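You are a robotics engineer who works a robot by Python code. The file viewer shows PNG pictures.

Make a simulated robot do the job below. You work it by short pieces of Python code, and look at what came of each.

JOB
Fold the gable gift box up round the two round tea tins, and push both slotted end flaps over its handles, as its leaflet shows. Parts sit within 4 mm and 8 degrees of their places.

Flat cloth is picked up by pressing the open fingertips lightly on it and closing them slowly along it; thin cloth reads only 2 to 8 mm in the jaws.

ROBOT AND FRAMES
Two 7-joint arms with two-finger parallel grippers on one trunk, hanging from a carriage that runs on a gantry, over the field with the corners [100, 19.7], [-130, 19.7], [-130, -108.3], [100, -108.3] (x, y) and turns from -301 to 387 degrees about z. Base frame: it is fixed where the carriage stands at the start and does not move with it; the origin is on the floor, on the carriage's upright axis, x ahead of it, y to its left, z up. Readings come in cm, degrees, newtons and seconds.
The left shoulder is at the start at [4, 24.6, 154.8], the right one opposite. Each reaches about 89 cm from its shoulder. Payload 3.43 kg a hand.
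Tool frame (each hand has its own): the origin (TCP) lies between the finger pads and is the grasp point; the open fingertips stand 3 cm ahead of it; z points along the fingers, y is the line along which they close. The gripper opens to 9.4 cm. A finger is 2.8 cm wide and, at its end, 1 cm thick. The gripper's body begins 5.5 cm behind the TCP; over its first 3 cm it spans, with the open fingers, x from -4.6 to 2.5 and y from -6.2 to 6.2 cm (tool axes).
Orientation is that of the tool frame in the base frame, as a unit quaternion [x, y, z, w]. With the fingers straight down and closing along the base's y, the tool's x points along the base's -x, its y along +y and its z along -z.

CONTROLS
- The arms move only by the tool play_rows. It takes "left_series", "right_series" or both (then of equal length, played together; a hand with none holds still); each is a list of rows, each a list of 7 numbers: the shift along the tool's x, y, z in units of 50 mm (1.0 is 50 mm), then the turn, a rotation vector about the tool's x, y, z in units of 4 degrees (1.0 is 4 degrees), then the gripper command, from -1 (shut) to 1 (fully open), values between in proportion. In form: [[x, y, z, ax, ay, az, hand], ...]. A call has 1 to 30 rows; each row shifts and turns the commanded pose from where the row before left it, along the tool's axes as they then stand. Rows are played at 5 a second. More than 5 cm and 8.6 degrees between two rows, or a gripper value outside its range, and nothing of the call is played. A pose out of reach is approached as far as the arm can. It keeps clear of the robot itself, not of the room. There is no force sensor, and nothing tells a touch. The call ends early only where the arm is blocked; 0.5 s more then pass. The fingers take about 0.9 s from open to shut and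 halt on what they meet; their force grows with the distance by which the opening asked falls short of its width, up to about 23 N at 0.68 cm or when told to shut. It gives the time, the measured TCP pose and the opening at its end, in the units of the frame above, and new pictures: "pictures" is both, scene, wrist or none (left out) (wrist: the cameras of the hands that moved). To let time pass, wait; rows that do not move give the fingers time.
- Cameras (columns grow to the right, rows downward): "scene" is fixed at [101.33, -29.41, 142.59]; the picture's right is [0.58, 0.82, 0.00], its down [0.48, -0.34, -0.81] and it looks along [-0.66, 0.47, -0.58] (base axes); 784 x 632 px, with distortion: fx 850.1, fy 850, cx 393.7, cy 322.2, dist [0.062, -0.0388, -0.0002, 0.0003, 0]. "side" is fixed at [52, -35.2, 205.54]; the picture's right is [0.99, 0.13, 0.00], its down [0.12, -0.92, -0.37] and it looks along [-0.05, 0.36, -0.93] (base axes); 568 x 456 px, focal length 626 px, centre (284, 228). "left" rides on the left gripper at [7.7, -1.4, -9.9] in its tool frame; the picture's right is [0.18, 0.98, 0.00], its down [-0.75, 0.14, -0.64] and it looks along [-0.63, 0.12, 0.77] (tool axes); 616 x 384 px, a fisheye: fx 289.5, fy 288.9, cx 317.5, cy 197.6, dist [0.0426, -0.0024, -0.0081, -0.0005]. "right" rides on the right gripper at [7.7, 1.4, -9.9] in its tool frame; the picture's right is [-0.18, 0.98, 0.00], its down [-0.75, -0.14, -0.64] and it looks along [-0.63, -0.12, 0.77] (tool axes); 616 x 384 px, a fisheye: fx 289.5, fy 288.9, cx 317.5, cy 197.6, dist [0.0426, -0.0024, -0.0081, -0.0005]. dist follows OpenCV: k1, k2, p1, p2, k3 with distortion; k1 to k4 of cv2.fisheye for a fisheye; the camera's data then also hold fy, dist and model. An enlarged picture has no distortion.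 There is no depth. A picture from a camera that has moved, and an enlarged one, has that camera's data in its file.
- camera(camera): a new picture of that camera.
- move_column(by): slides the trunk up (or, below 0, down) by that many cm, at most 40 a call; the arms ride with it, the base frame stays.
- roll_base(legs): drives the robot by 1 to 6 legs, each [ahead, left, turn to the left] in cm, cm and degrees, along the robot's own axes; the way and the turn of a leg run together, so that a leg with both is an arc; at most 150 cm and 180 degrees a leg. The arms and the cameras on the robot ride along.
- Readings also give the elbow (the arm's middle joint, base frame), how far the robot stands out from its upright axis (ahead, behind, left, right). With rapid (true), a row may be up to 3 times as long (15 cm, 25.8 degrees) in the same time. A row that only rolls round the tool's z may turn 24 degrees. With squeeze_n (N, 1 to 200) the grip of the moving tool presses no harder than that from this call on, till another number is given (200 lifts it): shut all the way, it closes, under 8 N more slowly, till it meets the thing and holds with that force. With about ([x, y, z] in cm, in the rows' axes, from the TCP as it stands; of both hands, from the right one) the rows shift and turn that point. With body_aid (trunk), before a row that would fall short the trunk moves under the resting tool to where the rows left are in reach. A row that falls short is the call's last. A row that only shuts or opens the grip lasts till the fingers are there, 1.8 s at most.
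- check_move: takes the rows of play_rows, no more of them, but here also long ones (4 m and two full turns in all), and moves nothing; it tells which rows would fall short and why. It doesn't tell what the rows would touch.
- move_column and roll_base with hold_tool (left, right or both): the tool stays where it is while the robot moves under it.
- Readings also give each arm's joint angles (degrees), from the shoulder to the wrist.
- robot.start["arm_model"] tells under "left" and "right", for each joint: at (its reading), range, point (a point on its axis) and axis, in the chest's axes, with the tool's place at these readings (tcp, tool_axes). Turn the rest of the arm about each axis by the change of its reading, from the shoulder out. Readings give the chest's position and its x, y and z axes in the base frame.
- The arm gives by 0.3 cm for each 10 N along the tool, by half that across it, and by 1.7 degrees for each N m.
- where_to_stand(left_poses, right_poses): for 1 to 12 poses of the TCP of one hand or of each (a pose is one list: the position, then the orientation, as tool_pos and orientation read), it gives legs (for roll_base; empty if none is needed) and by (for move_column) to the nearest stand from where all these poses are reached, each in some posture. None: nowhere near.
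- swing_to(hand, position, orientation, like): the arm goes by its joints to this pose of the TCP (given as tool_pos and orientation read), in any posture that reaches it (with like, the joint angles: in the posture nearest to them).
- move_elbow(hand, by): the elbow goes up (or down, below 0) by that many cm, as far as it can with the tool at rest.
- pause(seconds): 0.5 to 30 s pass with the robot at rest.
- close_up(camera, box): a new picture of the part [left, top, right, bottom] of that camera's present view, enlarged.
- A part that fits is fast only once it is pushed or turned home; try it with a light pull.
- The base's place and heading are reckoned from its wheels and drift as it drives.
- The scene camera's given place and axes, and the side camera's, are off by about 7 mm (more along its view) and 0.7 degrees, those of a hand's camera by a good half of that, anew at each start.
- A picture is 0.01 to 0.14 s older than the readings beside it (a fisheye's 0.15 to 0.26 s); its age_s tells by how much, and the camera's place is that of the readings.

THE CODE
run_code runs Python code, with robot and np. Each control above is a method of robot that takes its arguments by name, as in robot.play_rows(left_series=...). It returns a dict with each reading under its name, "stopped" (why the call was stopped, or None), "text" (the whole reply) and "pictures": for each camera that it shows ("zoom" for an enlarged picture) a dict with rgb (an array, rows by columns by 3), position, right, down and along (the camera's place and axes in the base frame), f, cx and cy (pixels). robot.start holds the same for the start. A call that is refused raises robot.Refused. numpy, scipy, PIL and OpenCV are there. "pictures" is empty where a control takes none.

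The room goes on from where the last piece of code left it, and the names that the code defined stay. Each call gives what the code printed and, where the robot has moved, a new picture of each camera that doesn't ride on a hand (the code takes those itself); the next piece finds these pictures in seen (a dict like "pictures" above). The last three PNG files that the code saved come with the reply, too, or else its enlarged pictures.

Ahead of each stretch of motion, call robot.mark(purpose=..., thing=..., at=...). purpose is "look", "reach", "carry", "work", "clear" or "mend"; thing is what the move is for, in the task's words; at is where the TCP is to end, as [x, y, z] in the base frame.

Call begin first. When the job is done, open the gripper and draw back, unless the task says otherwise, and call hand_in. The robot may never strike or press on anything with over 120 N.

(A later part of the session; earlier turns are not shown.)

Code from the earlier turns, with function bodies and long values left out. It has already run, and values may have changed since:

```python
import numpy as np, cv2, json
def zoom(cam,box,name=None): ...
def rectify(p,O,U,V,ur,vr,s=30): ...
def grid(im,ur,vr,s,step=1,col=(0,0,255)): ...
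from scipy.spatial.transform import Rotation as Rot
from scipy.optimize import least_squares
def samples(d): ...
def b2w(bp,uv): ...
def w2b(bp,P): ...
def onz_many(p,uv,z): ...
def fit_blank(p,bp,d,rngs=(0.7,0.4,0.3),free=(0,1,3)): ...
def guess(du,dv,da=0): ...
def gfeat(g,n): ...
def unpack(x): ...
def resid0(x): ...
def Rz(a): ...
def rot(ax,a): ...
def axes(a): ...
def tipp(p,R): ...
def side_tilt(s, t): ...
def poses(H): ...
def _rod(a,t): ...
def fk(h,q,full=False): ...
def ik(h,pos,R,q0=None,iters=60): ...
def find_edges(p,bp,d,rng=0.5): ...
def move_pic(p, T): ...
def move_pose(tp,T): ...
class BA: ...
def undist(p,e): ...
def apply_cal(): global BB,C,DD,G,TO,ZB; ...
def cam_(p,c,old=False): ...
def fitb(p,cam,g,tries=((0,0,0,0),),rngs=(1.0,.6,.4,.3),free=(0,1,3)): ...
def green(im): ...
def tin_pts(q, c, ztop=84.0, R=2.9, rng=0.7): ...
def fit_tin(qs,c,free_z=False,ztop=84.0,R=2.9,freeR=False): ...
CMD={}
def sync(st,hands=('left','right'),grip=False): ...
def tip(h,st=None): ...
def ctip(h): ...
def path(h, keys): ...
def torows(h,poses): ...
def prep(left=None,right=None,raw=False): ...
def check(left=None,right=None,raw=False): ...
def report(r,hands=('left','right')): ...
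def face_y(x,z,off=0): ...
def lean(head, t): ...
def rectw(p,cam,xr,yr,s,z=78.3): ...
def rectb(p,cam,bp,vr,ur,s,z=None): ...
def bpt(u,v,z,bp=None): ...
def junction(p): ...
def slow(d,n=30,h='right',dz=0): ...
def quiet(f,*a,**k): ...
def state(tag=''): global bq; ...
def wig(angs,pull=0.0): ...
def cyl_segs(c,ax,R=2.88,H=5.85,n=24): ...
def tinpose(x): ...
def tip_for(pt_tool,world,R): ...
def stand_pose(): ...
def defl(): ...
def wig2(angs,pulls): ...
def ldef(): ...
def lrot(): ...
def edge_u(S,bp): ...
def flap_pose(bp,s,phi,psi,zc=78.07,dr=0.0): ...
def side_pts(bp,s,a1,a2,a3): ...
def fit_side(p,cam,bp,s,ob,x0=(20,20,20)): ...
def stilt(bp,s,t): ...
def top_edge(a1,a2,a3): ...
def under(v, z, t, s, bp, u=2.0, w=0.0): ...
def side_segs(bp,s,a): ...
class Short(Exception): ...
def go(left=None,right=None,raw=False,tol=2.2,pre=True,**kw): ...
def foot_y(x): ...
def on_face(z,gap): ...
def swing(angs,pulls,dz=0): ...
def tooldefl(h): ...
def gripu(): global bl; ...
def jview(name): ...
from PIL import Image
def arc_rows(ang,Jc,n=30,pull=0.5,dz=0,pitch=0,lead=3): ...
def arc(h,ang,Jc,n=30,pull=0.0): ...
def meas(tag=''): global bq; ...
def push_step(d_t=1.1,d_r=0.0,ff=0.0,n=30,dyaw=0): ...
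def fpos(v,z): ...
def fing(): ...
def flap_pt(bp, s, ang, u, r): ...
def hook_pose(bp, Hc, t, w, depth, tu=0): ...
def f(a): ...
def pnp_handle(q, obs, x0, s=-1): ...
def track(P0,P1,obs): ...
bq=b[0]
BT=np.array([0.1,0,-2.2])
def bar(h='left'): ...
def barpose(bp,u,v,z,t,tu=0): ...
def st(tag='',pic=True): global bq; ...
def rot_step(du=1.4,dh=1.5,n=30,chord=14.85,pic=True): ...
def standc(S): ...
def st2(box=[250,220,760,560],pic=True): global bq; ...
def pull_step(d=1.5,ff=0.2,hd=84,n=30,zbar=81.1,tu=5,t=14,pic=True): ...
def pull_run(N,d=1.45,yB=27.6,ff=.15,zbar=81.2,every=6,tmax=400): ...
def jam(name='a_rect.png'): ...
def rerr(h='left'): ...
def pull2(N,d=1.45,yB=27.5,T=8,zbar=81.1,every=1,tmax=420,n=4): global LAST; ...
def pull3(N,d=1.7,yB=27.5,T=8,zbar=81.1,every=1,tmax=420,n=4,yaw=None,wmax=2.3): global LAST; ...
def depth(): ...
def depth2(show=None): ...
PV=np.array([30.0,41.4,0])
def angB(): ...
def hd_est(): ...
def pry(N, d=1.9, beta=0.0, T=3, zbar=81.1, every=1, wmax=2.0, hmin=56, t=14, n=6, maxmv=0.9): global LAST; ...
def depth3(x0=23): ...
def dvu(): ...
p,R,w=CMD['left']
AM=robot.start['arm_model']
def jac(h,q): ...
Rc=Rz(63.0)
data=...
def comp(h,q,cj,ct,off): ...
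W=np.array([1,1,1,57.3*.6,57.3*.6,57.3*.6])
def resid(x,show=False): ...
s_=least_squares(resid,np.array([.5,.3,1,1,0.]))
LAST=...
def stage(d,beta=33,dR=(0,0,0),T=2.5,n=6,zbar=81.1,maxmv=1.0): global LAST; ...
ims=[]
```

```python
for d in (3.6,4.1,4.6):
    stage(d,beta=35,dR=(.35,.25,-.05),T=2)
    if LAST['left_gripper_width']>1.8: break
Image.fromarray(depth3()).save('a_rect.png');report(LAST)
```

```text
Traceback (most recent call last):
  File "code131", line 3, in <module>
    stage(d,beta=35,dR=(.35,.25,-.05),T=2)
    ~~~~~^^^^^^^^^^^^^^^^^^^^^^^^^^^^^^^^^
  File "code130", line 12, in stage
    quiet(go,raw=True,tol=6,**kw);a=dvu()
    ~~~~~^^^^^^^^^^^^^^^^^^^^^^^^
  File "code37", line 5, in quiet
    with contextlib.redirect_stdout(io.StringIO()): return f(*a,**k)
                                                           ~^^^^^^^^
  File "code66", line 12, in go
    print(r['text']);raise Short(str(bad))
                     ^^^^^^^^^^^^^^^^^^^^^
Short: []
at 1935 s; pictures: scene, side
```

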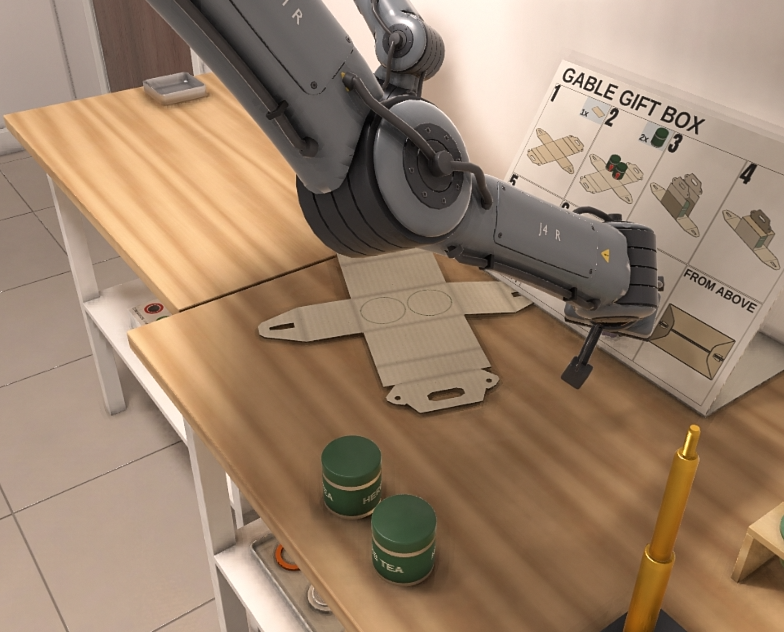

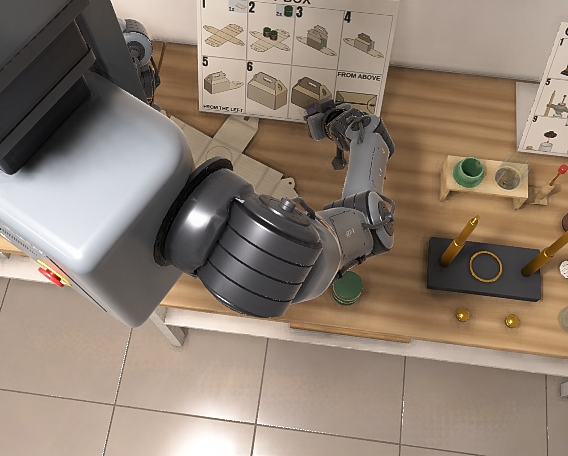

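```python
print(LAST['text']);report(LAST)
```

```text
time: 1934.6
left_tool_pos: [8.93, 33.4, 81.98]
left_orientation: [-0.562, 0.821, 0.064, -0.081]
left_gripper_width: 1.29
left_joint angles: [46.5, 44.9, -100.8, 89.2, -57.3, -34.4, 137.6]
left_elbow: [-8.48, 34.02, 126.22]
right_tool_pos: [48.85, 40.85, 83.53]
right_orientation: [0.808, -0.447, -0.343, -0.17]
right_gripper_width: 0.0
right_joint angles: [31.3, 9.3, -49.2, 43.5, -33.1, -5.0, 15.6]
right_elbow: [58.17, 1.06, 117.06]
left joints allow a turn about the tool's z of: [330.0, -40.0]
right joints allow a turn about the tool's z of: [160.0, -270.0]
trunk travel left (down, up): [-68.2, 9.9]
robot x, y, heading: [22.91, -7.37, 63.1]
stands out: [57.8, 9.4, 53.9, 36.2]
chest position: [22.66, -7.21, 144.91]
chest axes: [[0.4541, 0.8909, -0.0012], [-0.8909, 0.4541, -0.0013], [-0.0007, 0.0016, 1.0]]
stopped in row 3 (right hand): the arm was blocked; the commanded pose is now the measured one
t 1934.6 stopped stopped in row 3 (right hand): the arm was blocked; the commanded pose is now the measured one chest [22.66, -7.21, 144.91]
left tip [ 8.32 33.44 79.04] err [3.08 0.73 0.15] rot err [ 0.46 -2.99  0.44] w 1.29 q [46.5, 44.9, -100.8, 89.2, -57.3, -34.4, 137.6]
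right tip [47.64 42.6  81.41] err [-2.11 -2.27  0.16] rot err [-0.74  2.19  4.8 ] w 0.0 q [31.3, 9.3, -49.2, 43.5, -33.1, -5.0, 15.6]
at 1935 s; pictures: none, as the robot has not moved
```

```python
sync(LAST);CMD['left']=(CMD['left'][0],CMD['left'][1],0.0);CMD['right']=(CMD['right'][0],CMD['right'][1],0.0)
def pstep(d,beta,n=4,T=0,zbar=81.2,maxmv=1.3,dR=None,t=14,lead=0,show=True,tu=5):
    global LAST
    h=hd_est();U_,V_=axes(h+lead);dirn=-V_*np.cos(np.radians(beta))-U_*np.sin(np.radians(beta))
    e=ctip('left')-tip('left');B=bar();mv=(d*dirn-e)*[1,1,0];nm=np.linalg.norm(mv)
    if nm>maxmv: mv*=maxmv/nm
    mv[2]=np.clip(zbar-B[2],-.6,.6)*.6
    p,R0,w=CMD['left'];c0=ctip('left');R1=rot(V_,-tu)@stilt(np.r_[0,0,0,h+lead],-1,t)
    rv=Rot.from_matrix(R1@R0.T).as_rotvec();rv*=min(1,np.radians(3.5)/np.linalg.norm(rv));out=[]
    for i in range(n):
        s=(i+1)/n;Rn=Rot.from_rotvec(rv*s).as_matrix()@R0;out.append((c0+R0@BT+mv*s-Rn@BT-3*Rn[:,2],Rn,0.0))
    kw=dict(left=out)
    if dR is not None: pr,Rr_,wr=CMD['right'];kw['right']=[(pr+np.array(dR)*(i+1)/n,Rr_,0.0) for i in range(n)]
    try: quiet(go,raw=True,tol=6.5,pre=False,**kw)
    except Short: print('STOP',LAST['stopped']);raise
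    if T: LAST=robot.pause(seconds=T)
    if show: print('t',LAST['time'],'hd %.1f r %.2f'%(hd_est(),np.linalg.norm((bar()-PV)[:2])),'defl',dvu(),'rot %.1f %.1f'%(np.linalg.norm(rerr()),np.linalg.norm(rerr('right'))),'w',LAST['left_gripper_width'],'R',tip('right')[:2],(ctip('right')-tip('right'))[:2])
robot.mark(purpose="mend",thing="left handle of the wedged blank, levering its tip out of the stand",at=[7,36,82])
pstep(1.0,45,n=5,dR=(0.1,1.0,-.15));pstep(2.2,50,n=5,dR=(.2,.8,-.1));pstep(3.0,55,n=4,T=1);pstep(3.2,55,T=1.5,lead=1);pstep(3.3,50,T=1.5,lead=1)
ims=[depth3()]
for k in range(9):
    pstep(4.0,8,n=3,lead=-1.5,maxmv=1.6)
    if hd_est()<58.5 or LAST['left_gripper_width']>2.0 or np.linalg.norm(rerr())>4.5 or np.linalg.norm(rerr('right'))>4.5: break
pstep(3.5,36,n=3,maxmv=2.5);ims.append(depth3())
Image.fromarray(np.vstack(ims)).save('a_rect.png')
```

```text
t 1935.9 hd 66.1 r 22.66 defl [ 0.86  0.77 -0.04] rot 2.2 0.8 w 1.3 R [47.66 42.65] [0.09 0.95]
t 1937.2 hd 66.9 r 22.75 defl [ 1.61  1.39 -0.07] rot 2.9 2.4 w 1.39 R [47.7  42.76] [0.24 1.63]
t 1939.5 hd 68.4 r 23.28 defl [ 1.84  1.6  -0.1 ] rot 3.1 3.2 w 1.43 R [47.14 42.77] [0.8  1.62]
t 1942.3 hd 70.0 r 23.94 defl [ 1.83  1.7  -0.07] rot 3.3 3.5 w 1.37 R [46.78 42.66] [1.16 1.74]
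STOP stopped in row 4 (right hand): the arm was blocked; the commanded pose is now the measured one
Traceback (most recent call last):
  File "code133", line 20, in <module>
    pstep(1.0,45,n=5,dR=(0.1,1.0,-.15));pstep(2.2,50,n=5,dR=(.2,.8,-.1));pstep(3.0,55,n=4,T=1);pstep(3.2,55,T=1.5,lead=1);pstep(3.3,50,T=1.5,lead=1)
                                                                                                                          ~~~~~^^^^^^^^^^^^^^^^^^^^^
  File "code133", line 15, in pstep
    try: quiet(go,raw=True,tol=6.5,pre=False,**kw)
         ~~~~~^^^^^^^^^^^^^^^^^^^^^^^^^^^^^^^^^^^^
  File "code37", line 5, in quiet
    with contextlib.redirect_stdout(io.StringIO()): return f(*a,**k)
                                                           ~^^^^^^^^
  File "code66", line 12, in go
    print(r['text']);raise Short(str(bad))
                     ^^^^^^^^^^^^^^^^^^^^^
Short: []
at 1944 s; pictures: scene, side
```

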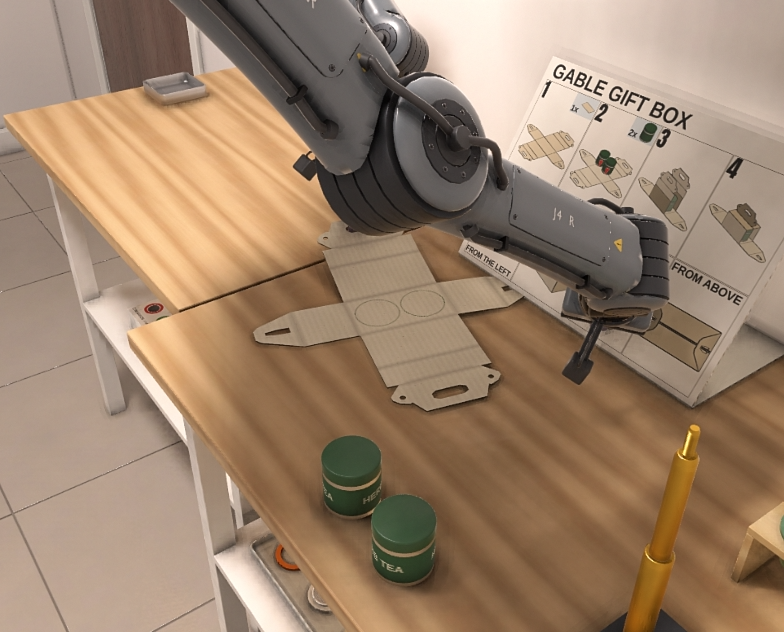

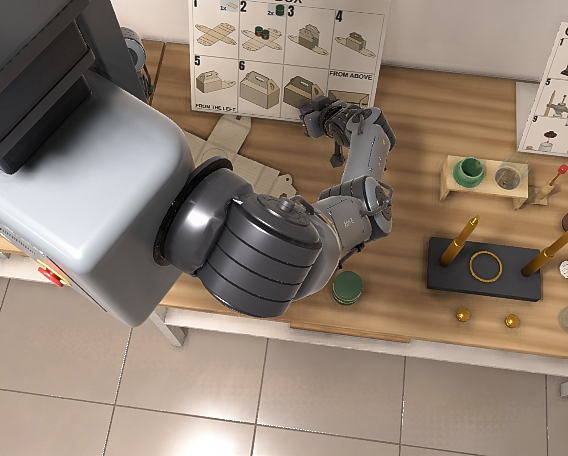

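```python
print(LAST['right_joint angles'],tip('right'),tip('left'))
sync(LAST);CMD['left']=(CMD['left'][0],CMD['left'][1],0.0);CMD['right']=(CMD['right'][0],CMD['right'][1],0.0)
robot.mark(purpose="mend",thing="leaflet stand, held to the wall while the blank is freed",at=[47,41.5,83.5])
Rr=lean(72,46);t=tip('right')
go(right=[(3,t+[0,-.5,.3],None,0),(12,[47.5,41.9,81.9],Rr,0),(17,[47.6,43.2,81.5],Rr,0)])
Image.fromarray(depth3(21)).save('a_rect.png')
```

```text
[34.2, 7.1, -50.4, 37.8, -37.6, -1.4, 14.0] [46.04 42.58 81.4 ] [ 7.27 31.42 79.2 ]
Traceback (most recent call last):
  File "code134", line 6, in <module>
    go(right=[(3,t+[0,-.5,.3],None,0),(12,[47.5,41.9,81.9],Rr,0),(17,[47.6,43.2,81.5],Rr,0)])
    ~~^^^^^^^^^^^^^^^^^^^^^^^^^^^^^^^^^^^^^^^^^^^^^^^^^^^^^^^^^^^^^^^^^^^^^^^^^^^^^^^^^^^^^^^
  File "code66", line 9, in go
    r=_go(left=left,right=right,raw=raw,**kw)
  File "code22", line 48, in go
    P,A=prep(left,right,raw);r=robot.play_rows(**A,**kw);LAST=r
                               ~~~~~~~~~~~~~~~^^^^^^^^^^
Refused: row 7 steps farther than a row can; nothing moved
at 1944 s; pictures: scene, side
```

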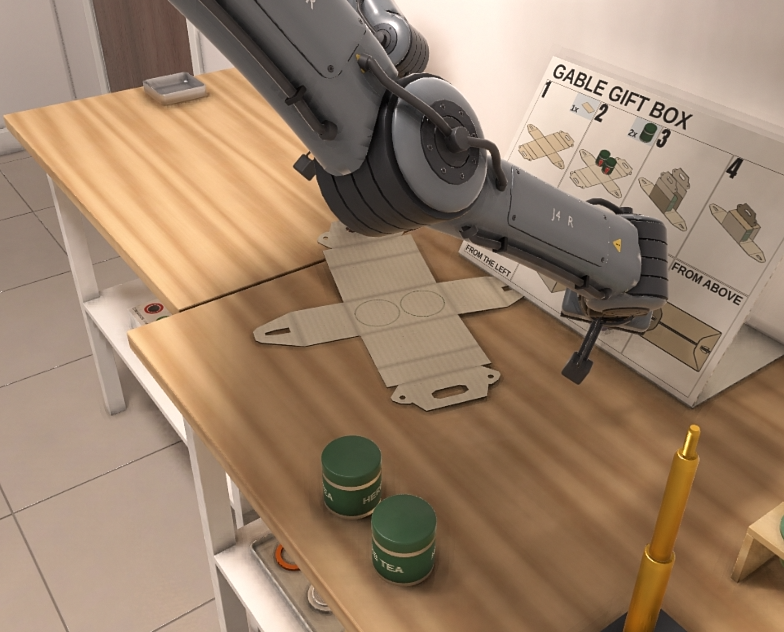

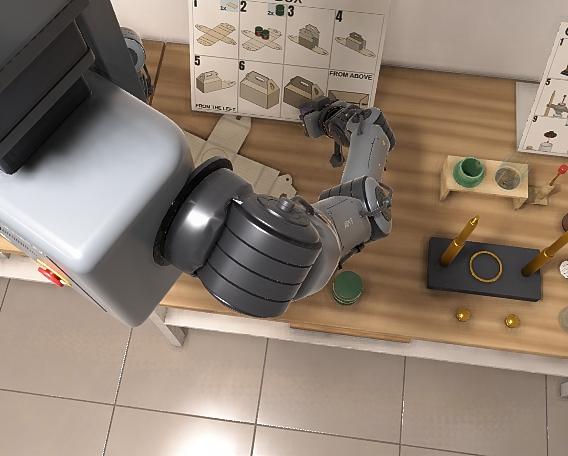

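```python
go(right=[(3,t+[0,-.5,.3],None,0),(18,[47.5,41.9,81.9],Rr,0),(23,[47.6,43.2,81.5],Rr,0)])
Image.fromarray(depth3(21)).save('a_rect.png')
```

```text
t 1950.8 stopped None chest [22.74, -7.07, 144.93]
right tip [47.39 42.95 81.77] err [-0.24 -0.27  0.25] rot err [ 0.67  0.03 -0.85] w 0.0 q [13.9, -3.1, -46.2, 55.9, 22.7, -27.7, 22.3]
at 1951 s; pictures: scene, side, a_rect.png
```

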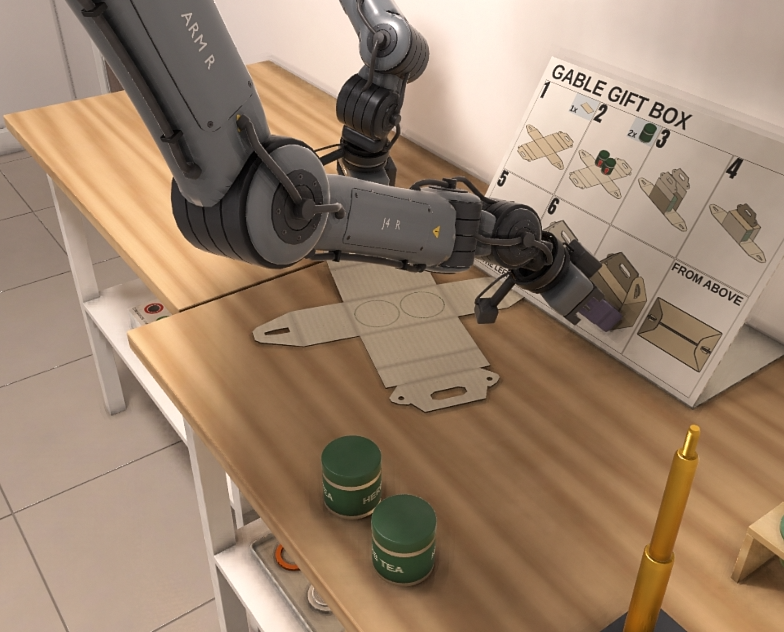

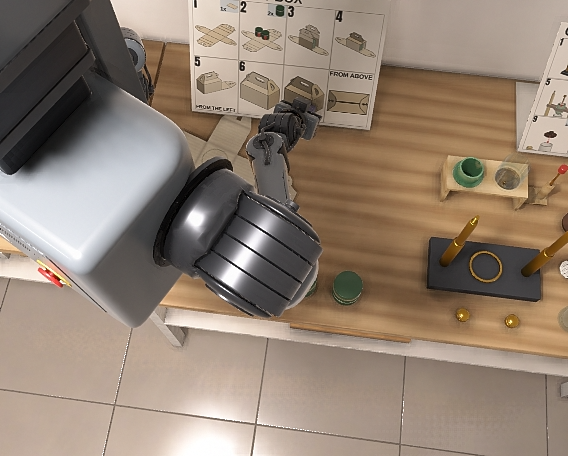

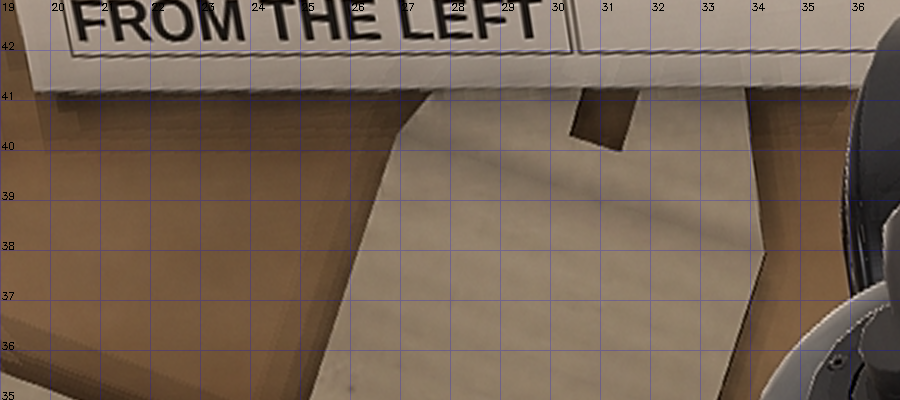

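```python
PV=np.array([30.9,40.6,0]);A0=angB();H0=70.5
robot.mark(purpose="mend",thing="left handle of the wedged blank, levering its tip out of the stand",at=[5.5,36,82])
pstep(0.8,35,n=5,dR=(0.3,.9,-.25));pstep(2.0,35,n=5,dR=(.5,.7,-.2));pstep(2.8,36,n=4,T=1.5,dR=(.3,.1,0))
for k in range(9):
    pstep(3.9,8,n=3,lead=-1.5,maxmv=1.6)
    if hd_est()<58.5 or LAST['left_gripper_width']>2.0 or np.linalg.norm(rerr())>4.6 or np.linalg.norm(rerr('right'))>4.2: break
pstep(3.0,36,n=3,maxmv=2.5)
Image.fromarray(depth3(21)).save('a_rect.png')
```

```text
t 1952.1 hd 70.2 r 24.96 defl [ 0.5   0.49 -0.01] rot 1.6 1.1 w 1.35 R [47.33 43.01] [0.57 1.09]
STOP stopped in row 4 (right hand): the arm was blocked; the commanded pose is now the measured one
Traceback (most recent call last):
  File "code136", line 4, in <module>
    pstep(0.8,35,n=5,dR=(0.3,.9,-.25));pstep(2.0,35,n=5,dR=(.5,.7,-.2));pstep(2.8,36,n=4,T=1.5,dR=(.3,.1,0))
                                       ~~~~~^^^^^^^^^^^^^^^^^^^^^^^^^^^
  File "code133", line 15, in pstep
    try: quiet(go,raw=True,tol=6.5,pre=False,**kw)
         ~~~~~^^^^^^^^^^^^^^^^^^^^^^^^^^^^^^^^^^^^
  File "code37", line 5, in quiet
    with contextlib.redirect_stdout(io.StringIO()): return f(*a,**k)
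                                                           ~^^^^^^^^
  File "code66", line 12, in go
    print(r['text']);raise Short(str(bad))
                     ^^^^^^^^^^^^^^^^^^^^^
Short: []
at 1953 s; pictures: scene, side
```

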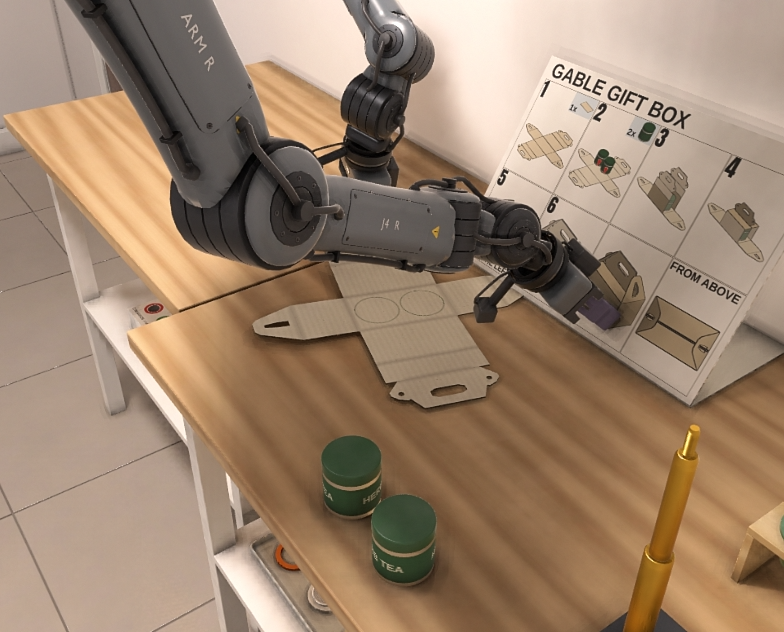

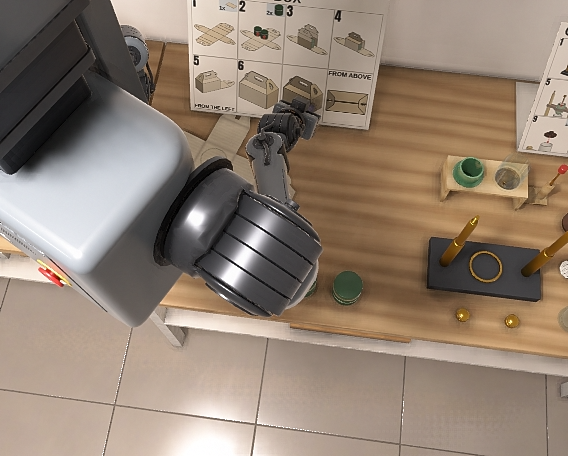

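```python
def resync():
    sync(LAST);CMD['left']=(CMD['left'][0],CMD['left'][1],0.0);CMD['right']=(CMD['right'][0],CMD['right'][1],0.0)
resync()
pstep(1.0,35,n=5,dR=(0.35,.8,-.1));pstep(2.1,35,n=5,dR=(.25,.3,-.05),T=1.5)
for k in range(9):
    pstep(3.7,8,n=3,lead=-1.5,maxmv=1.5)
    if hd_est()<58.5 or LAST['left_gripper_width']>2.0 or np.linalg.norm(rerr())>4.8 or np.linalg.norm(ctip('right')-tip('right'))>1.9: break
pstep(2.4,36,n=3,maxmv=2.5)
Image.fromarray(depth3(21)).save('a_rect.png')
```

```text
t 1956.6 hd 69.2 r 25.11 defl [ 0.64  0.65 -0.03] rot 1.7 0.4 w 1.37 R [47.11 42.93] [0.32 0.77]
t 1959.4 hd 68.6 r 25.29 defl [ 1.43  1.3  -0.05] rot 2.1 1.0 w 1.36 R [46.97 42.98] [0.71 1.02]
t 1960.6 hd 66.8 r 25.84 defl [1.86 1.09 0.01] rot 2.4 1.9 w 1.43 R [46.61 43.  ] [1.07 0.99]
t 1961.7 hd 65.0 r 26.42 defl [2.28 0.87 0.07] rot 2.5 2.2 w 1.44 R [46.28 43.02] [1.39 0.98]
t 1962.8 hd 63.1 r 27.11 defl [2.56 0.72 0.03] rot 2.6 2.3 w 1.47 R [46.51 42.99] [1.17 1.  ]
t 1963.9 hd 61.6 r 27.70 defl [2.77 0.62 0.17] rot 2.6 2.4 w 1.43 R [46.51 43.02] [1.16 0.98]
t 1965.0 hd 59.9 r 28.52 defl [2.48 0.6  0.18] rot 2.3 2.3 w 1.45 R [46.39 43.07] [1.29 0.92]
t 1966.1 hd 58.2 r 29.26 defl [2.53 0.67 0.08] rot 2.4 2.5 w 1.45 R [46.37 43.05] [1.31 0.94]
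t 1966.9 hd 58.0 r 29.30 defl [ 1.82  1.5  -0.08] rot 2.5 2.3 w 1.38 R [46.4  43.09] [1.28 0.9 ]
at 1967 s; pictures: scene, side, a_rect.png
```

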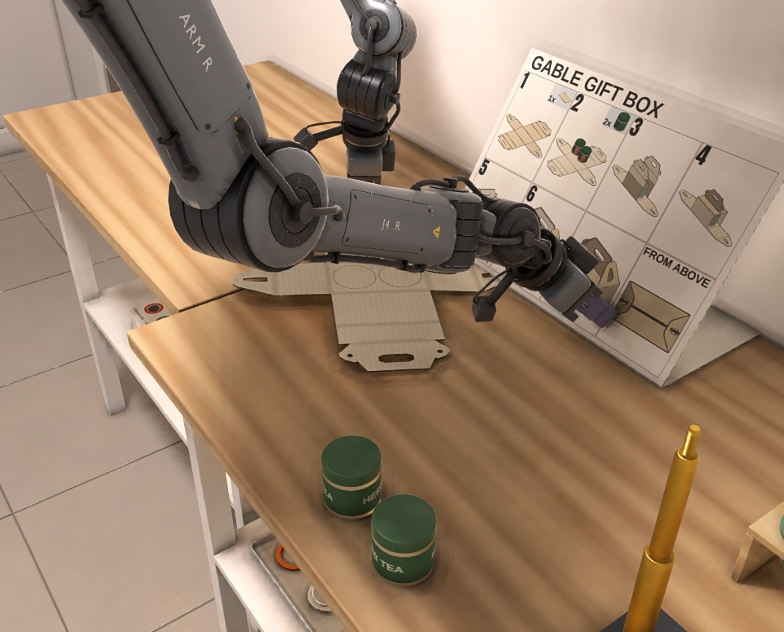

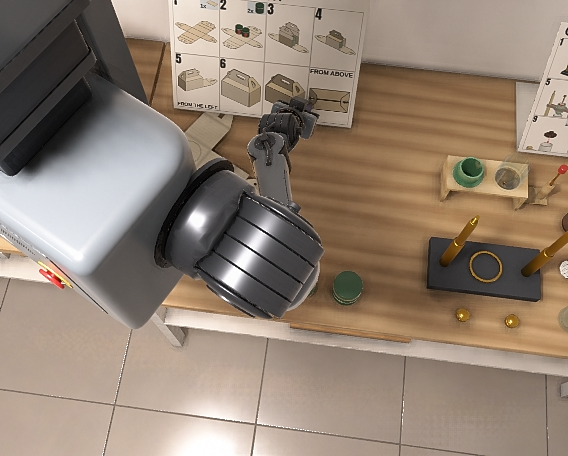

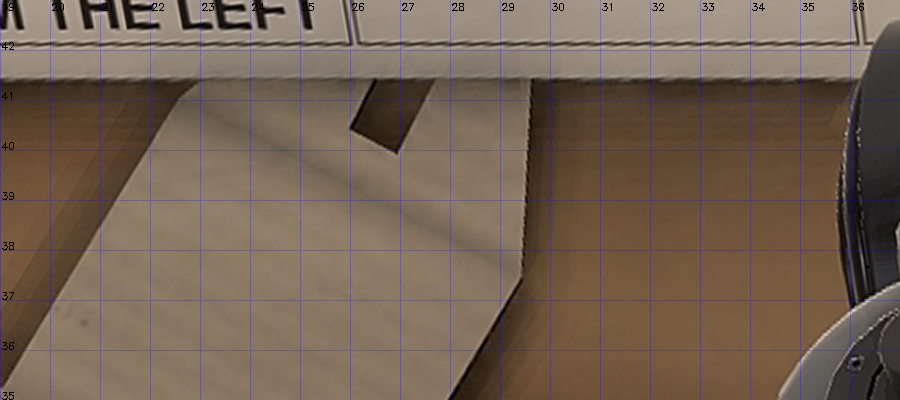

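```python
print(LAST['chest position'],tip('left'))
robot.mark(purpose="mend",thing="leaflet stand, held to the wall next to the wedged tip",at=[30.5,41,83.6])
p,R,w=CMD['left'];e=ctip('left')-tip('left')
quiet(go,left=[(p-e*[1,1,0]*.9*(i+1)/5,R,0) for i in range(5)],raw=True,tol=6)
Rr=lean(104,42);t=tip('right')
go(right=[(4,t+[0,-.6,.5],None,0),(12,[38,41,83],lean(90,44),0),(20,[30.2,41.8,82],Rr,0),(25,[30,43.4,81.6],Rr,0)],tol=3)
Image.fromarray(depth3(16)).save('a_rect.png');report(LAST)
```

```text
[22.93, -7.32, 144.78] [ 1.57 36.08 79.23]
t 1973.4 stopped None chest [22.71, -7.32, 144.99]
right tip [30.14 43.02 82.23] err [ 0.13 -0.41  0.6 ] rot err [ 0.75  0.04 -0.28] w 0.01 q [16.2, -6.7, -53.6, 54.7, 2.0, -28.1, 14.3]
t 1973.4 stopped None chest [22.71, -7.32, 144.99]
left tip [ 1.13 36.11 79.18] err [-0.18  0.06  0.01] rot err [0.28 0.49 0.61] w 1.31 q [46.3, 51.9, -102.7, 88.8, -52.6, -35.2, 120.3]
right tip [30.14 43.02 82.23] err [ 0.13 -0.41  0.6 ] rot err [ 0.75  0.04 -0.28] w 0.01 q [16.2, -6.7, -53.6, 54.7, 2.0, -28.1, 14.3]
at 1973 s; pictures: scene, side, a_rect.png
```

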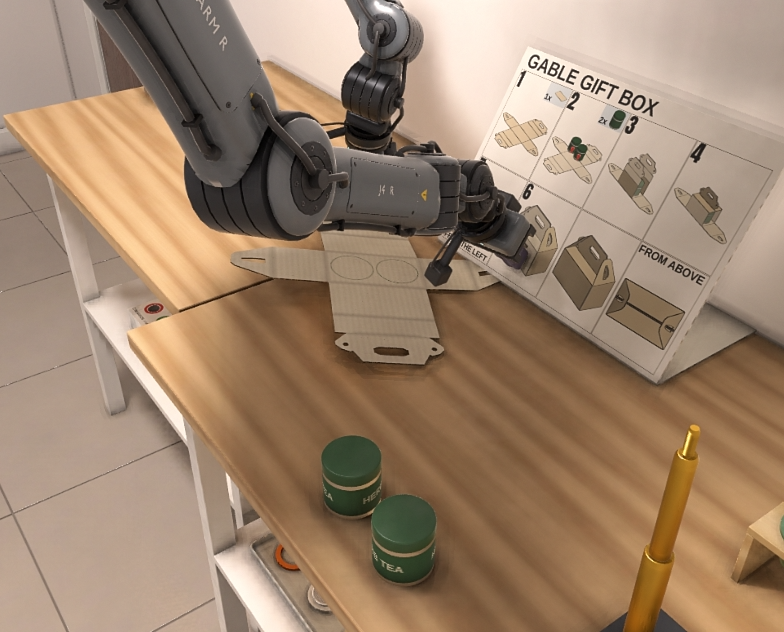

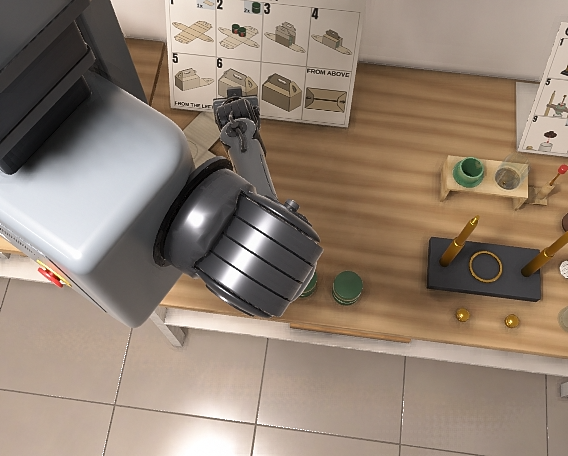

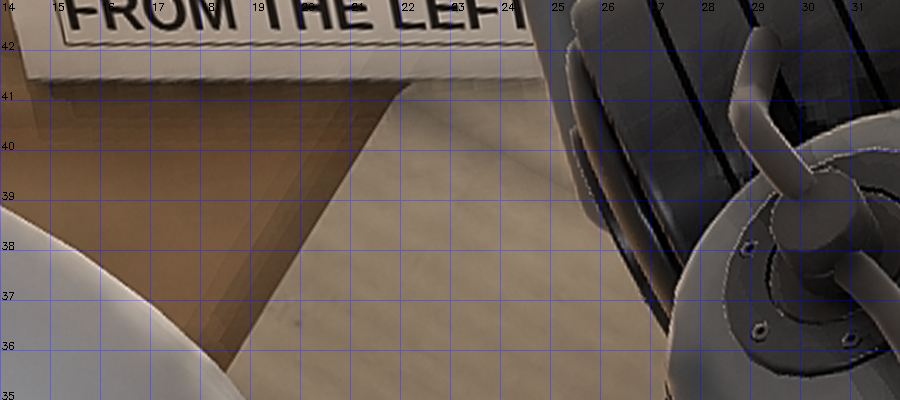

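```python
PV=np.array([26.0,41.0,0]);A0=angB();H0=57.5
def swing_step(da,d=1.3,beta=78,n=15,zbar=81.1,t=14,tu=5,dR=None):
    h=hd_est();U_,V_=axes(h);dirn=-V_*np.cos(np.radians(beta))-U_*np.sin(np.radians(beta))
    e=ctip('left')-tip('left');B=bar();mv=(d*dirn-e)*[1,1,0];nm=np.linalg.norm(mv)
    if nm>1.0: mv*=1.0/nm
    mv[2]=np.clip(zbar-B[2],-.6,.6)*.6
    p,R0,w=CMD['left'];b0=ctip('left')+R0@BT;R1=rot(axes(h+da)[1],-tu)@stilt(np.r_[0,0,0,h+da],-1,t)
    rv=Rot.from_matrix(R1@R0.T).as_rotvec();out=[]
    for i in range(n):
        s=(i+1)/n;Rn=Rot.from_rotvec(rv*s).as_matrix()@R0;b1=b0+mv*min(1,s*2.5)
        out.append((PV+Rz(da*s)@(b1-PV)-Rn@BT-3*Rn[:,2],Rn,0.0))
    kw=dict(left=out)
    if dR is not None: pr,Rr_,wr=CMD['right'];kw['right']=[(pr+np.array(dR)*min(1,(i+1)/5),Rr_,0.0) for i in range(n)]
    try: quiet(go,raw=True,tol=6.5,**kw)
    except Short as ex: print('STOP',LAST['stopped'],ex);raise
    print('t',LAST['time'],'hd %.1f r %.2f'%(hd_est(),np.linalg.norm((bar()-PV)[:2])),'defl',dvu(),'w',LAST['left_gripper_width'],'R',tip('right'),(ctip('right')-tip('right')),'ch',LAST['chest position'][:2])
def jamR(name='a_rect.png',x0=16):
    p3=robot.camera(camera='right')['pictures']['right'];q=cam_(p3,'right')
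    Image.fromarray(grid(rectify(q,[0,0,78.45],[1,0,0],[0,1,0],(x0,x0+18),(35,43),50),(x0,x0+18),(35,43),50)).save(name);return p3
robot.mark(purpose="mend",thing="left handle of the wedged blank, swung round for a straight pull",at=[14,20,82])
swing_step(1.0,dR=(0.2,.9,.3))
for k in range(4): swing_step(3.2)
p3=jamR();Image.fromarray(p3['rgb']).save('a_right.png')
```

```text
t 1976.6 hd 59.3 r 24.96 defl [0.35 0.6  0.11] w 1.45 R [30.34 43.18 82.2 ] [-0.14  1.12 -0.3 ] ch [22.81, -7.33]
t 1980.0 hd 63.6 r 25.19 defl [ 0.44  0.78 -0.  ] w 1.46 R [30.31 43.17 82.2 ] [-0.11  1.13 -0.3 ] ch [22.85, -7.3]
t 1983.3 hd 67.6 r 25.17 defl [ 0.57  1.02 -0.04] w 1.49 R [30.28 43.17 82.21] [-0.08  1.13 -0.31] ch [22.89, -7.26]
t 1986.8 hd 72.2 r 25.11 defl [0.74 0.89 0.18] w 1.51 R [30.06 43.01 82.17] [ 0.14  1.29 -0.27] ch [22.89, -7.25]
t 1990.3 hd 76.6 r 25.06 defl [0.73 0.91 0.19] w 1.54 R [30.03 43.   82.17] [ 0.17  1.3  -0.27] ch [22.87, -7.25]
at 1990 s; pictures: scene, side, a_rect.png, a_right.png
```

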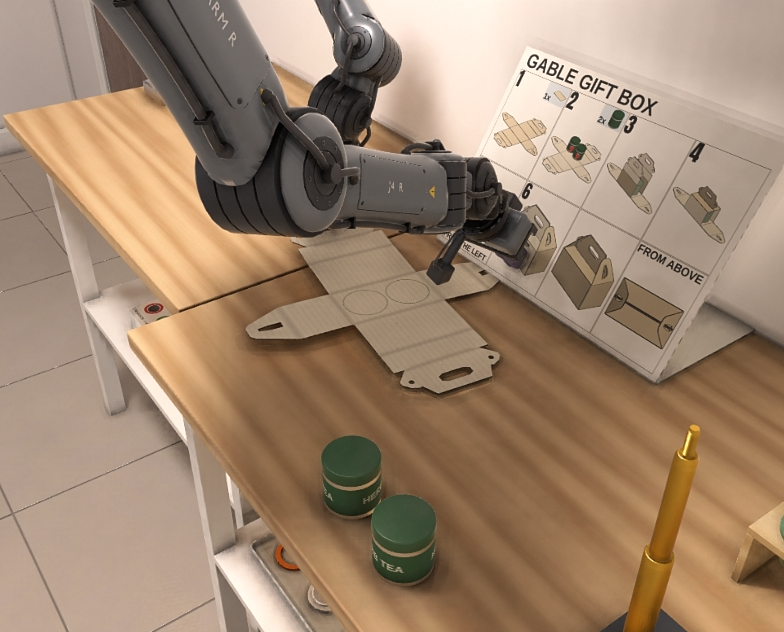

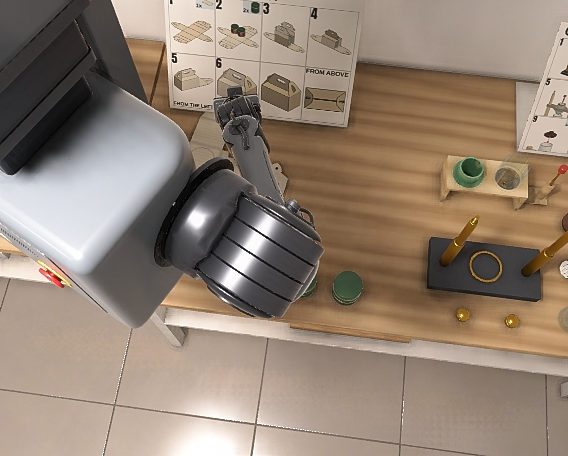

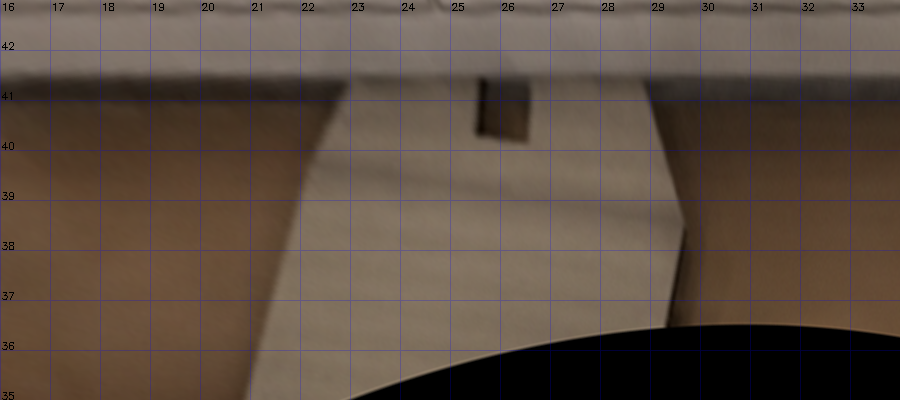

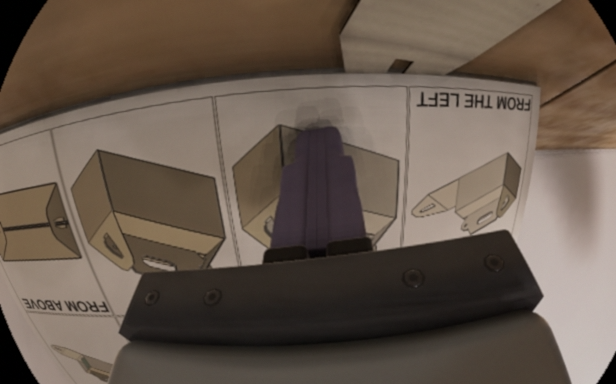

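```python
def fixhd():
    global bq,H0,A0
    S=zoom('scene',[230,210,620,470],'a_scene.png');h=hd_est()
    g=np.r_[(bar()+np.array([.25,0,0])+.7*axes(h)[0]+19.1*axes(h)[1])[:2],78.6,h]
    b=fitb(S,'scene',g,[(0,0,0,0),(.3,-.8,0,3),(.6,-.5,0,3),(-.2,.4,0,-1.5),(-.5,.3,0,2)],free=(0,1,2,3));bq=b[0];print('fit',bq,len(b[1]),round(b[2],3),'est',round(h,1))
    if len(b[1])>50 and abs(bq[3]-h)<7: H0=bq[3];A0=angB()
fixhd()
for k in range(4): swing_step(3.6,d=1.4,beta=72)
fixhd()
```

```text
fit [24.52 25.24 79.46 80.31] 129 0.043 est 76.6
t 1997.7 hd 85.0 r 25.19 defl [ 0.67  0.89 -0.06] w 1.38 R [29.96 43.05 82.13] [ 0.24  1.25 -0.23] ch [22.94, -7.25]
t 2000.9 hd 89.5 r 25.17 defl [0.72 1.03 0.06] w 1.41 R [29.92 43.05 82.13] [ 0.28  1.25 -0.23] ch [22.93, -7.23]
t 2004.3 hd 94.2 r 25.26 defl [0.71 0.89 0.05] w 1.4 R [29.9  43.05 82.13] [ 0.3   1.25 -0.23] ch [22.93, -7.22]
t 2007.8 hd 98.6 r 25.31 defl [0.65 1.03 0.13] w 1.4 R [30.08 43.17 82.18] [ 0.12  1.13 -0.28] ch [22.84, -7.19]
fit [ 27.48  27.41  77.28 100.87] 94 0.019 est 98.6
at 2008 s; pictures: scene, side, a_scene.png
```

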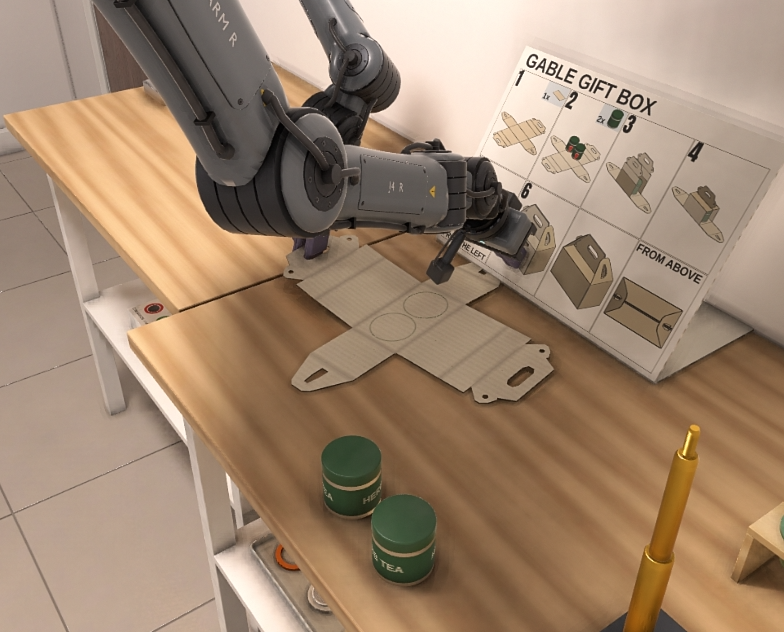

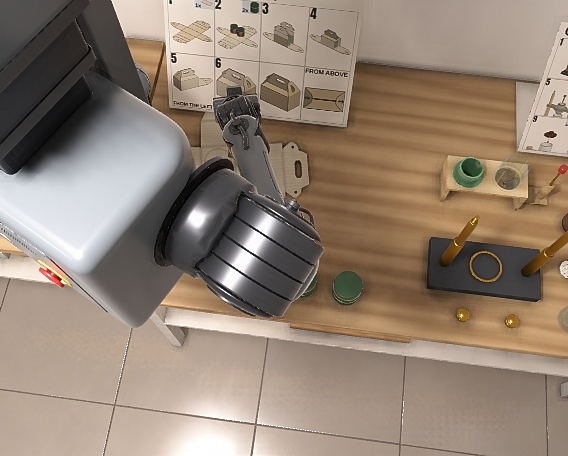

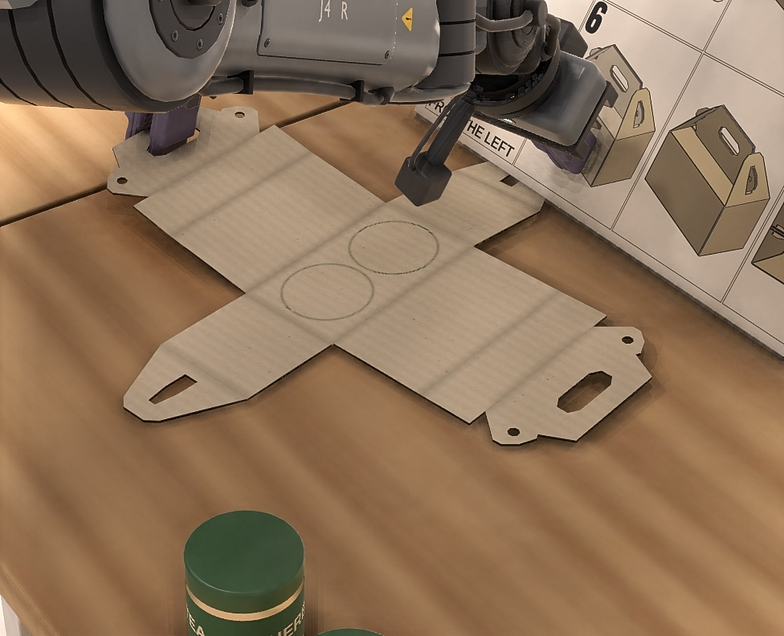

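```python
for k in range(2): swing_step(3.6,d=1.4,beta=70)
pstep(1.9,46,n=5,dR=(.15,.25,.15),T=1.5);pstep(2.5,43,n=5,dR=(.15,.2,.1),T=3)
p3=jamR('a_r0.png')
pstep(2.5,43,n=3,T=6)
p3=jamR('a_r1.png')
Image.fromarray(np.vstack([np.array(Image.open(f)) for f in('a_r0.png','a_r1.png')])).save('a_rect.png');report(LAST)
```

```text
t 2013.2 hd 105.3 r 25.30 defl [0.75 1.03 0.09] w 1.32 R [30.04 43.17 82.17] [ 0.16  1.13 -0.27] ch [22.83, -7.16]
t 2016.8 hd 109.7 r 25.28 defl [ 0.71  1.04 -0.03] w 1.29 R [29.91 43.07 82.13] [ 0.29  1.23 -0.23] ch [22.77, -7.25]
t 2019.5 hd 109.5 r 25.46 defl [ 1.12  1.36 -0.06] rot 2.7 2.1 w 1.3 R [29.55 42.96] [0.8  1.59]
t 2023.7 hd 108.7 r 25.67 defl [ 1.45  1.86 -0.12] rot 3.0 3.0 w 1.29 R [29.23 43.03] [1.27 1.72]
t 2031.6 hd 107.8 r 26.01 defl [ 1.29  1.84 -0.09] rot 3.2 3.0 w 1.33 R [29.28 43.08] [1.22 1.67]
t 2031.6 stopped None chest [22.73, -7.21, 144.79]
left tip [11.1  19.23 79.05] err [0.62 2.   0.12] rot err [ 2.99 -0.7   0.99] w 1.33 q [6.0, 37.3, -54.3, 96.2, -75.2, -58.0, 171.6]
right tip [29.28 43.08 82.16] err [-1.1  -1.61  0.03] rot err [-0.74  0.78  2.8 ] w 0.0 q [18.2, -6.2, -55.1, 54.6, -2.6, -29.4, 17.3]
at 2032 s; pictures: scene, side, a_r0.png, a_r1.png, a_rect.png
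```

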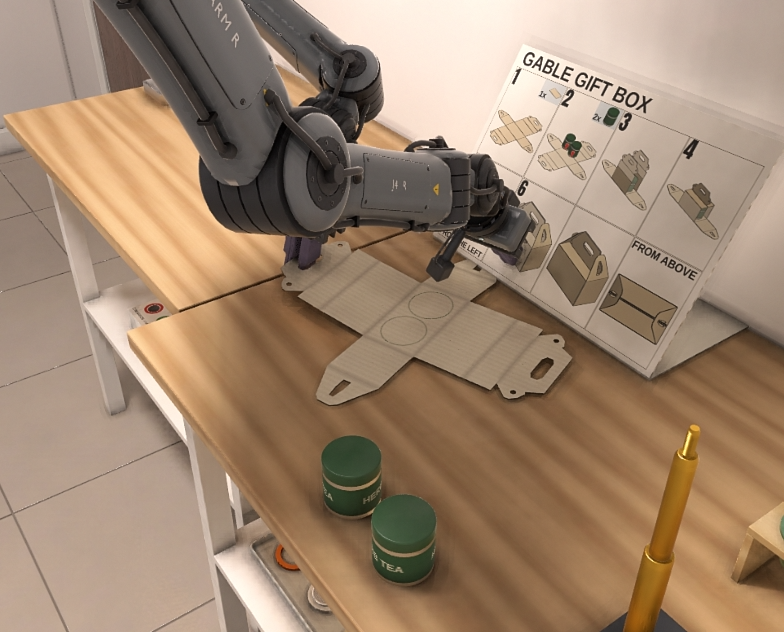

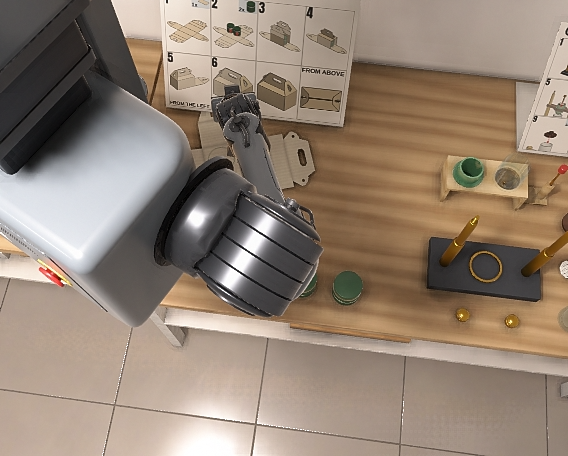

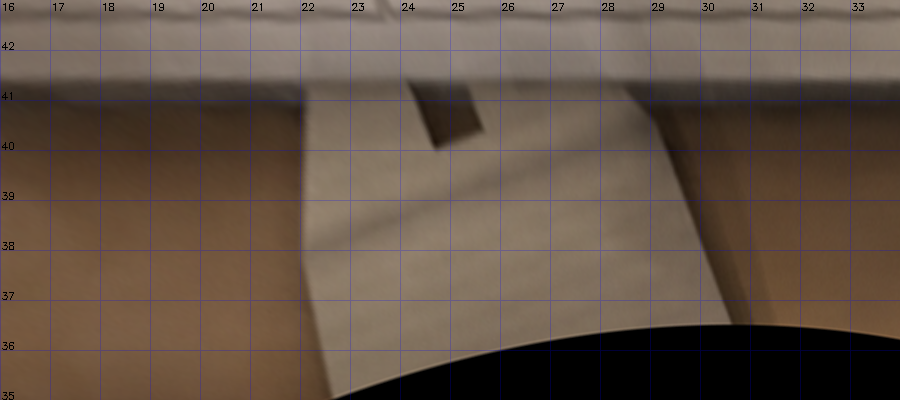

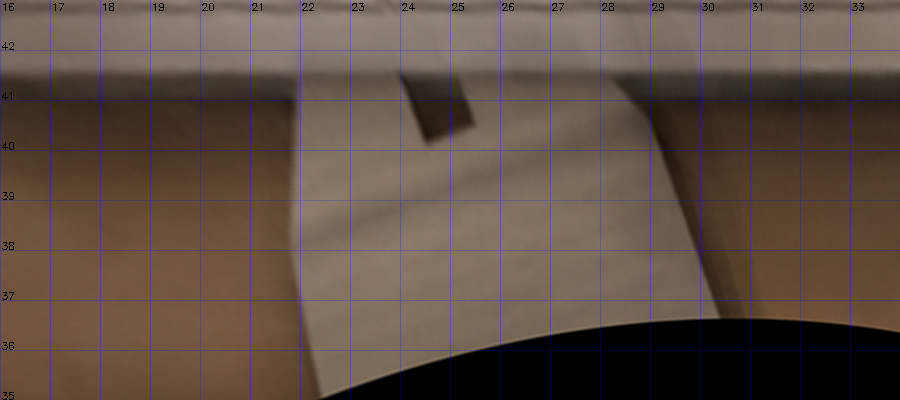

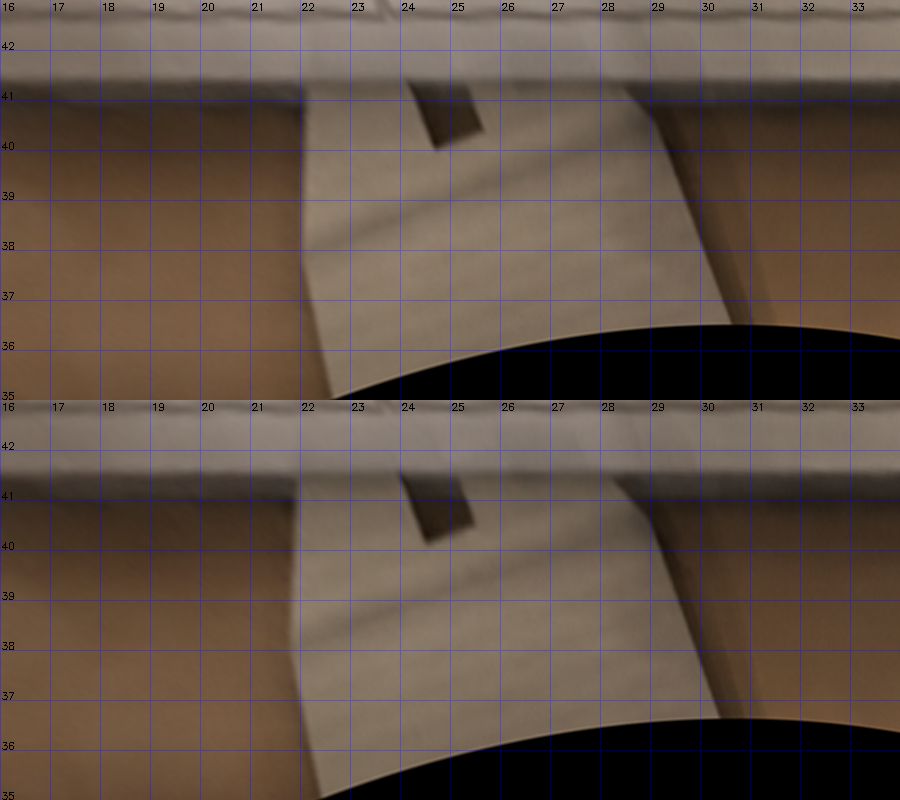

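```python
pstep(2.9,50,n=6,dR=(0,.22,.05),T=2);pstep(3.3,50,n=6,dR=(0,.12,.05),T=3)
p3=jamR('a_r0.png')
LAST=robot.pause(seconds=12);print(dvu(),hd_est(),LAST['chest position'])
p3=jamR('a_r1.png')
Image.fromarray(np.vstack([np.array(Image.open(f)) for f in('a_r0.png','a_r1.png')])).save('a_rect.png');report(LAST)
import os;os.remove('a_r0.png');os.remove('a_r1.png')
```

```text
STOP stopped in row 3 (right hand): the arm was blocked; the commanded pose is now the measured one
Traceback (most recent call last):
  File "code142", line 2, in <module>
    pstep(2.9,50,n=6,dR=(0,.22,.05),T=2);pstep(3.3,50,n=6,dR=(0,.12,.05),T=3)
    ~~~~~^^^^^^^^^^^^^^^^^^^^^^^^^^^^^^^
  File "code133", line 15, in pstep
    try: quiet(go,raw=True,tol=6.5,pre=False,**kw)
         ~~~~~^^^^^^^^^^^^^^^^^^^^^^^^^^^^^^^^^^^^
  File "code37", line 5, in quiet
    with contextlib.redirect_stdout(io.StringIO()): return f(*a,**k)
                                                           ~^^^^^^^^
  File "code66", line 12, in go
    print(r['text']);raise Short(str(bad))
                     ^^^^^^^^^^^^^^^^^^^^^
Short: []
at 2035 s; pictures: scene, side
```

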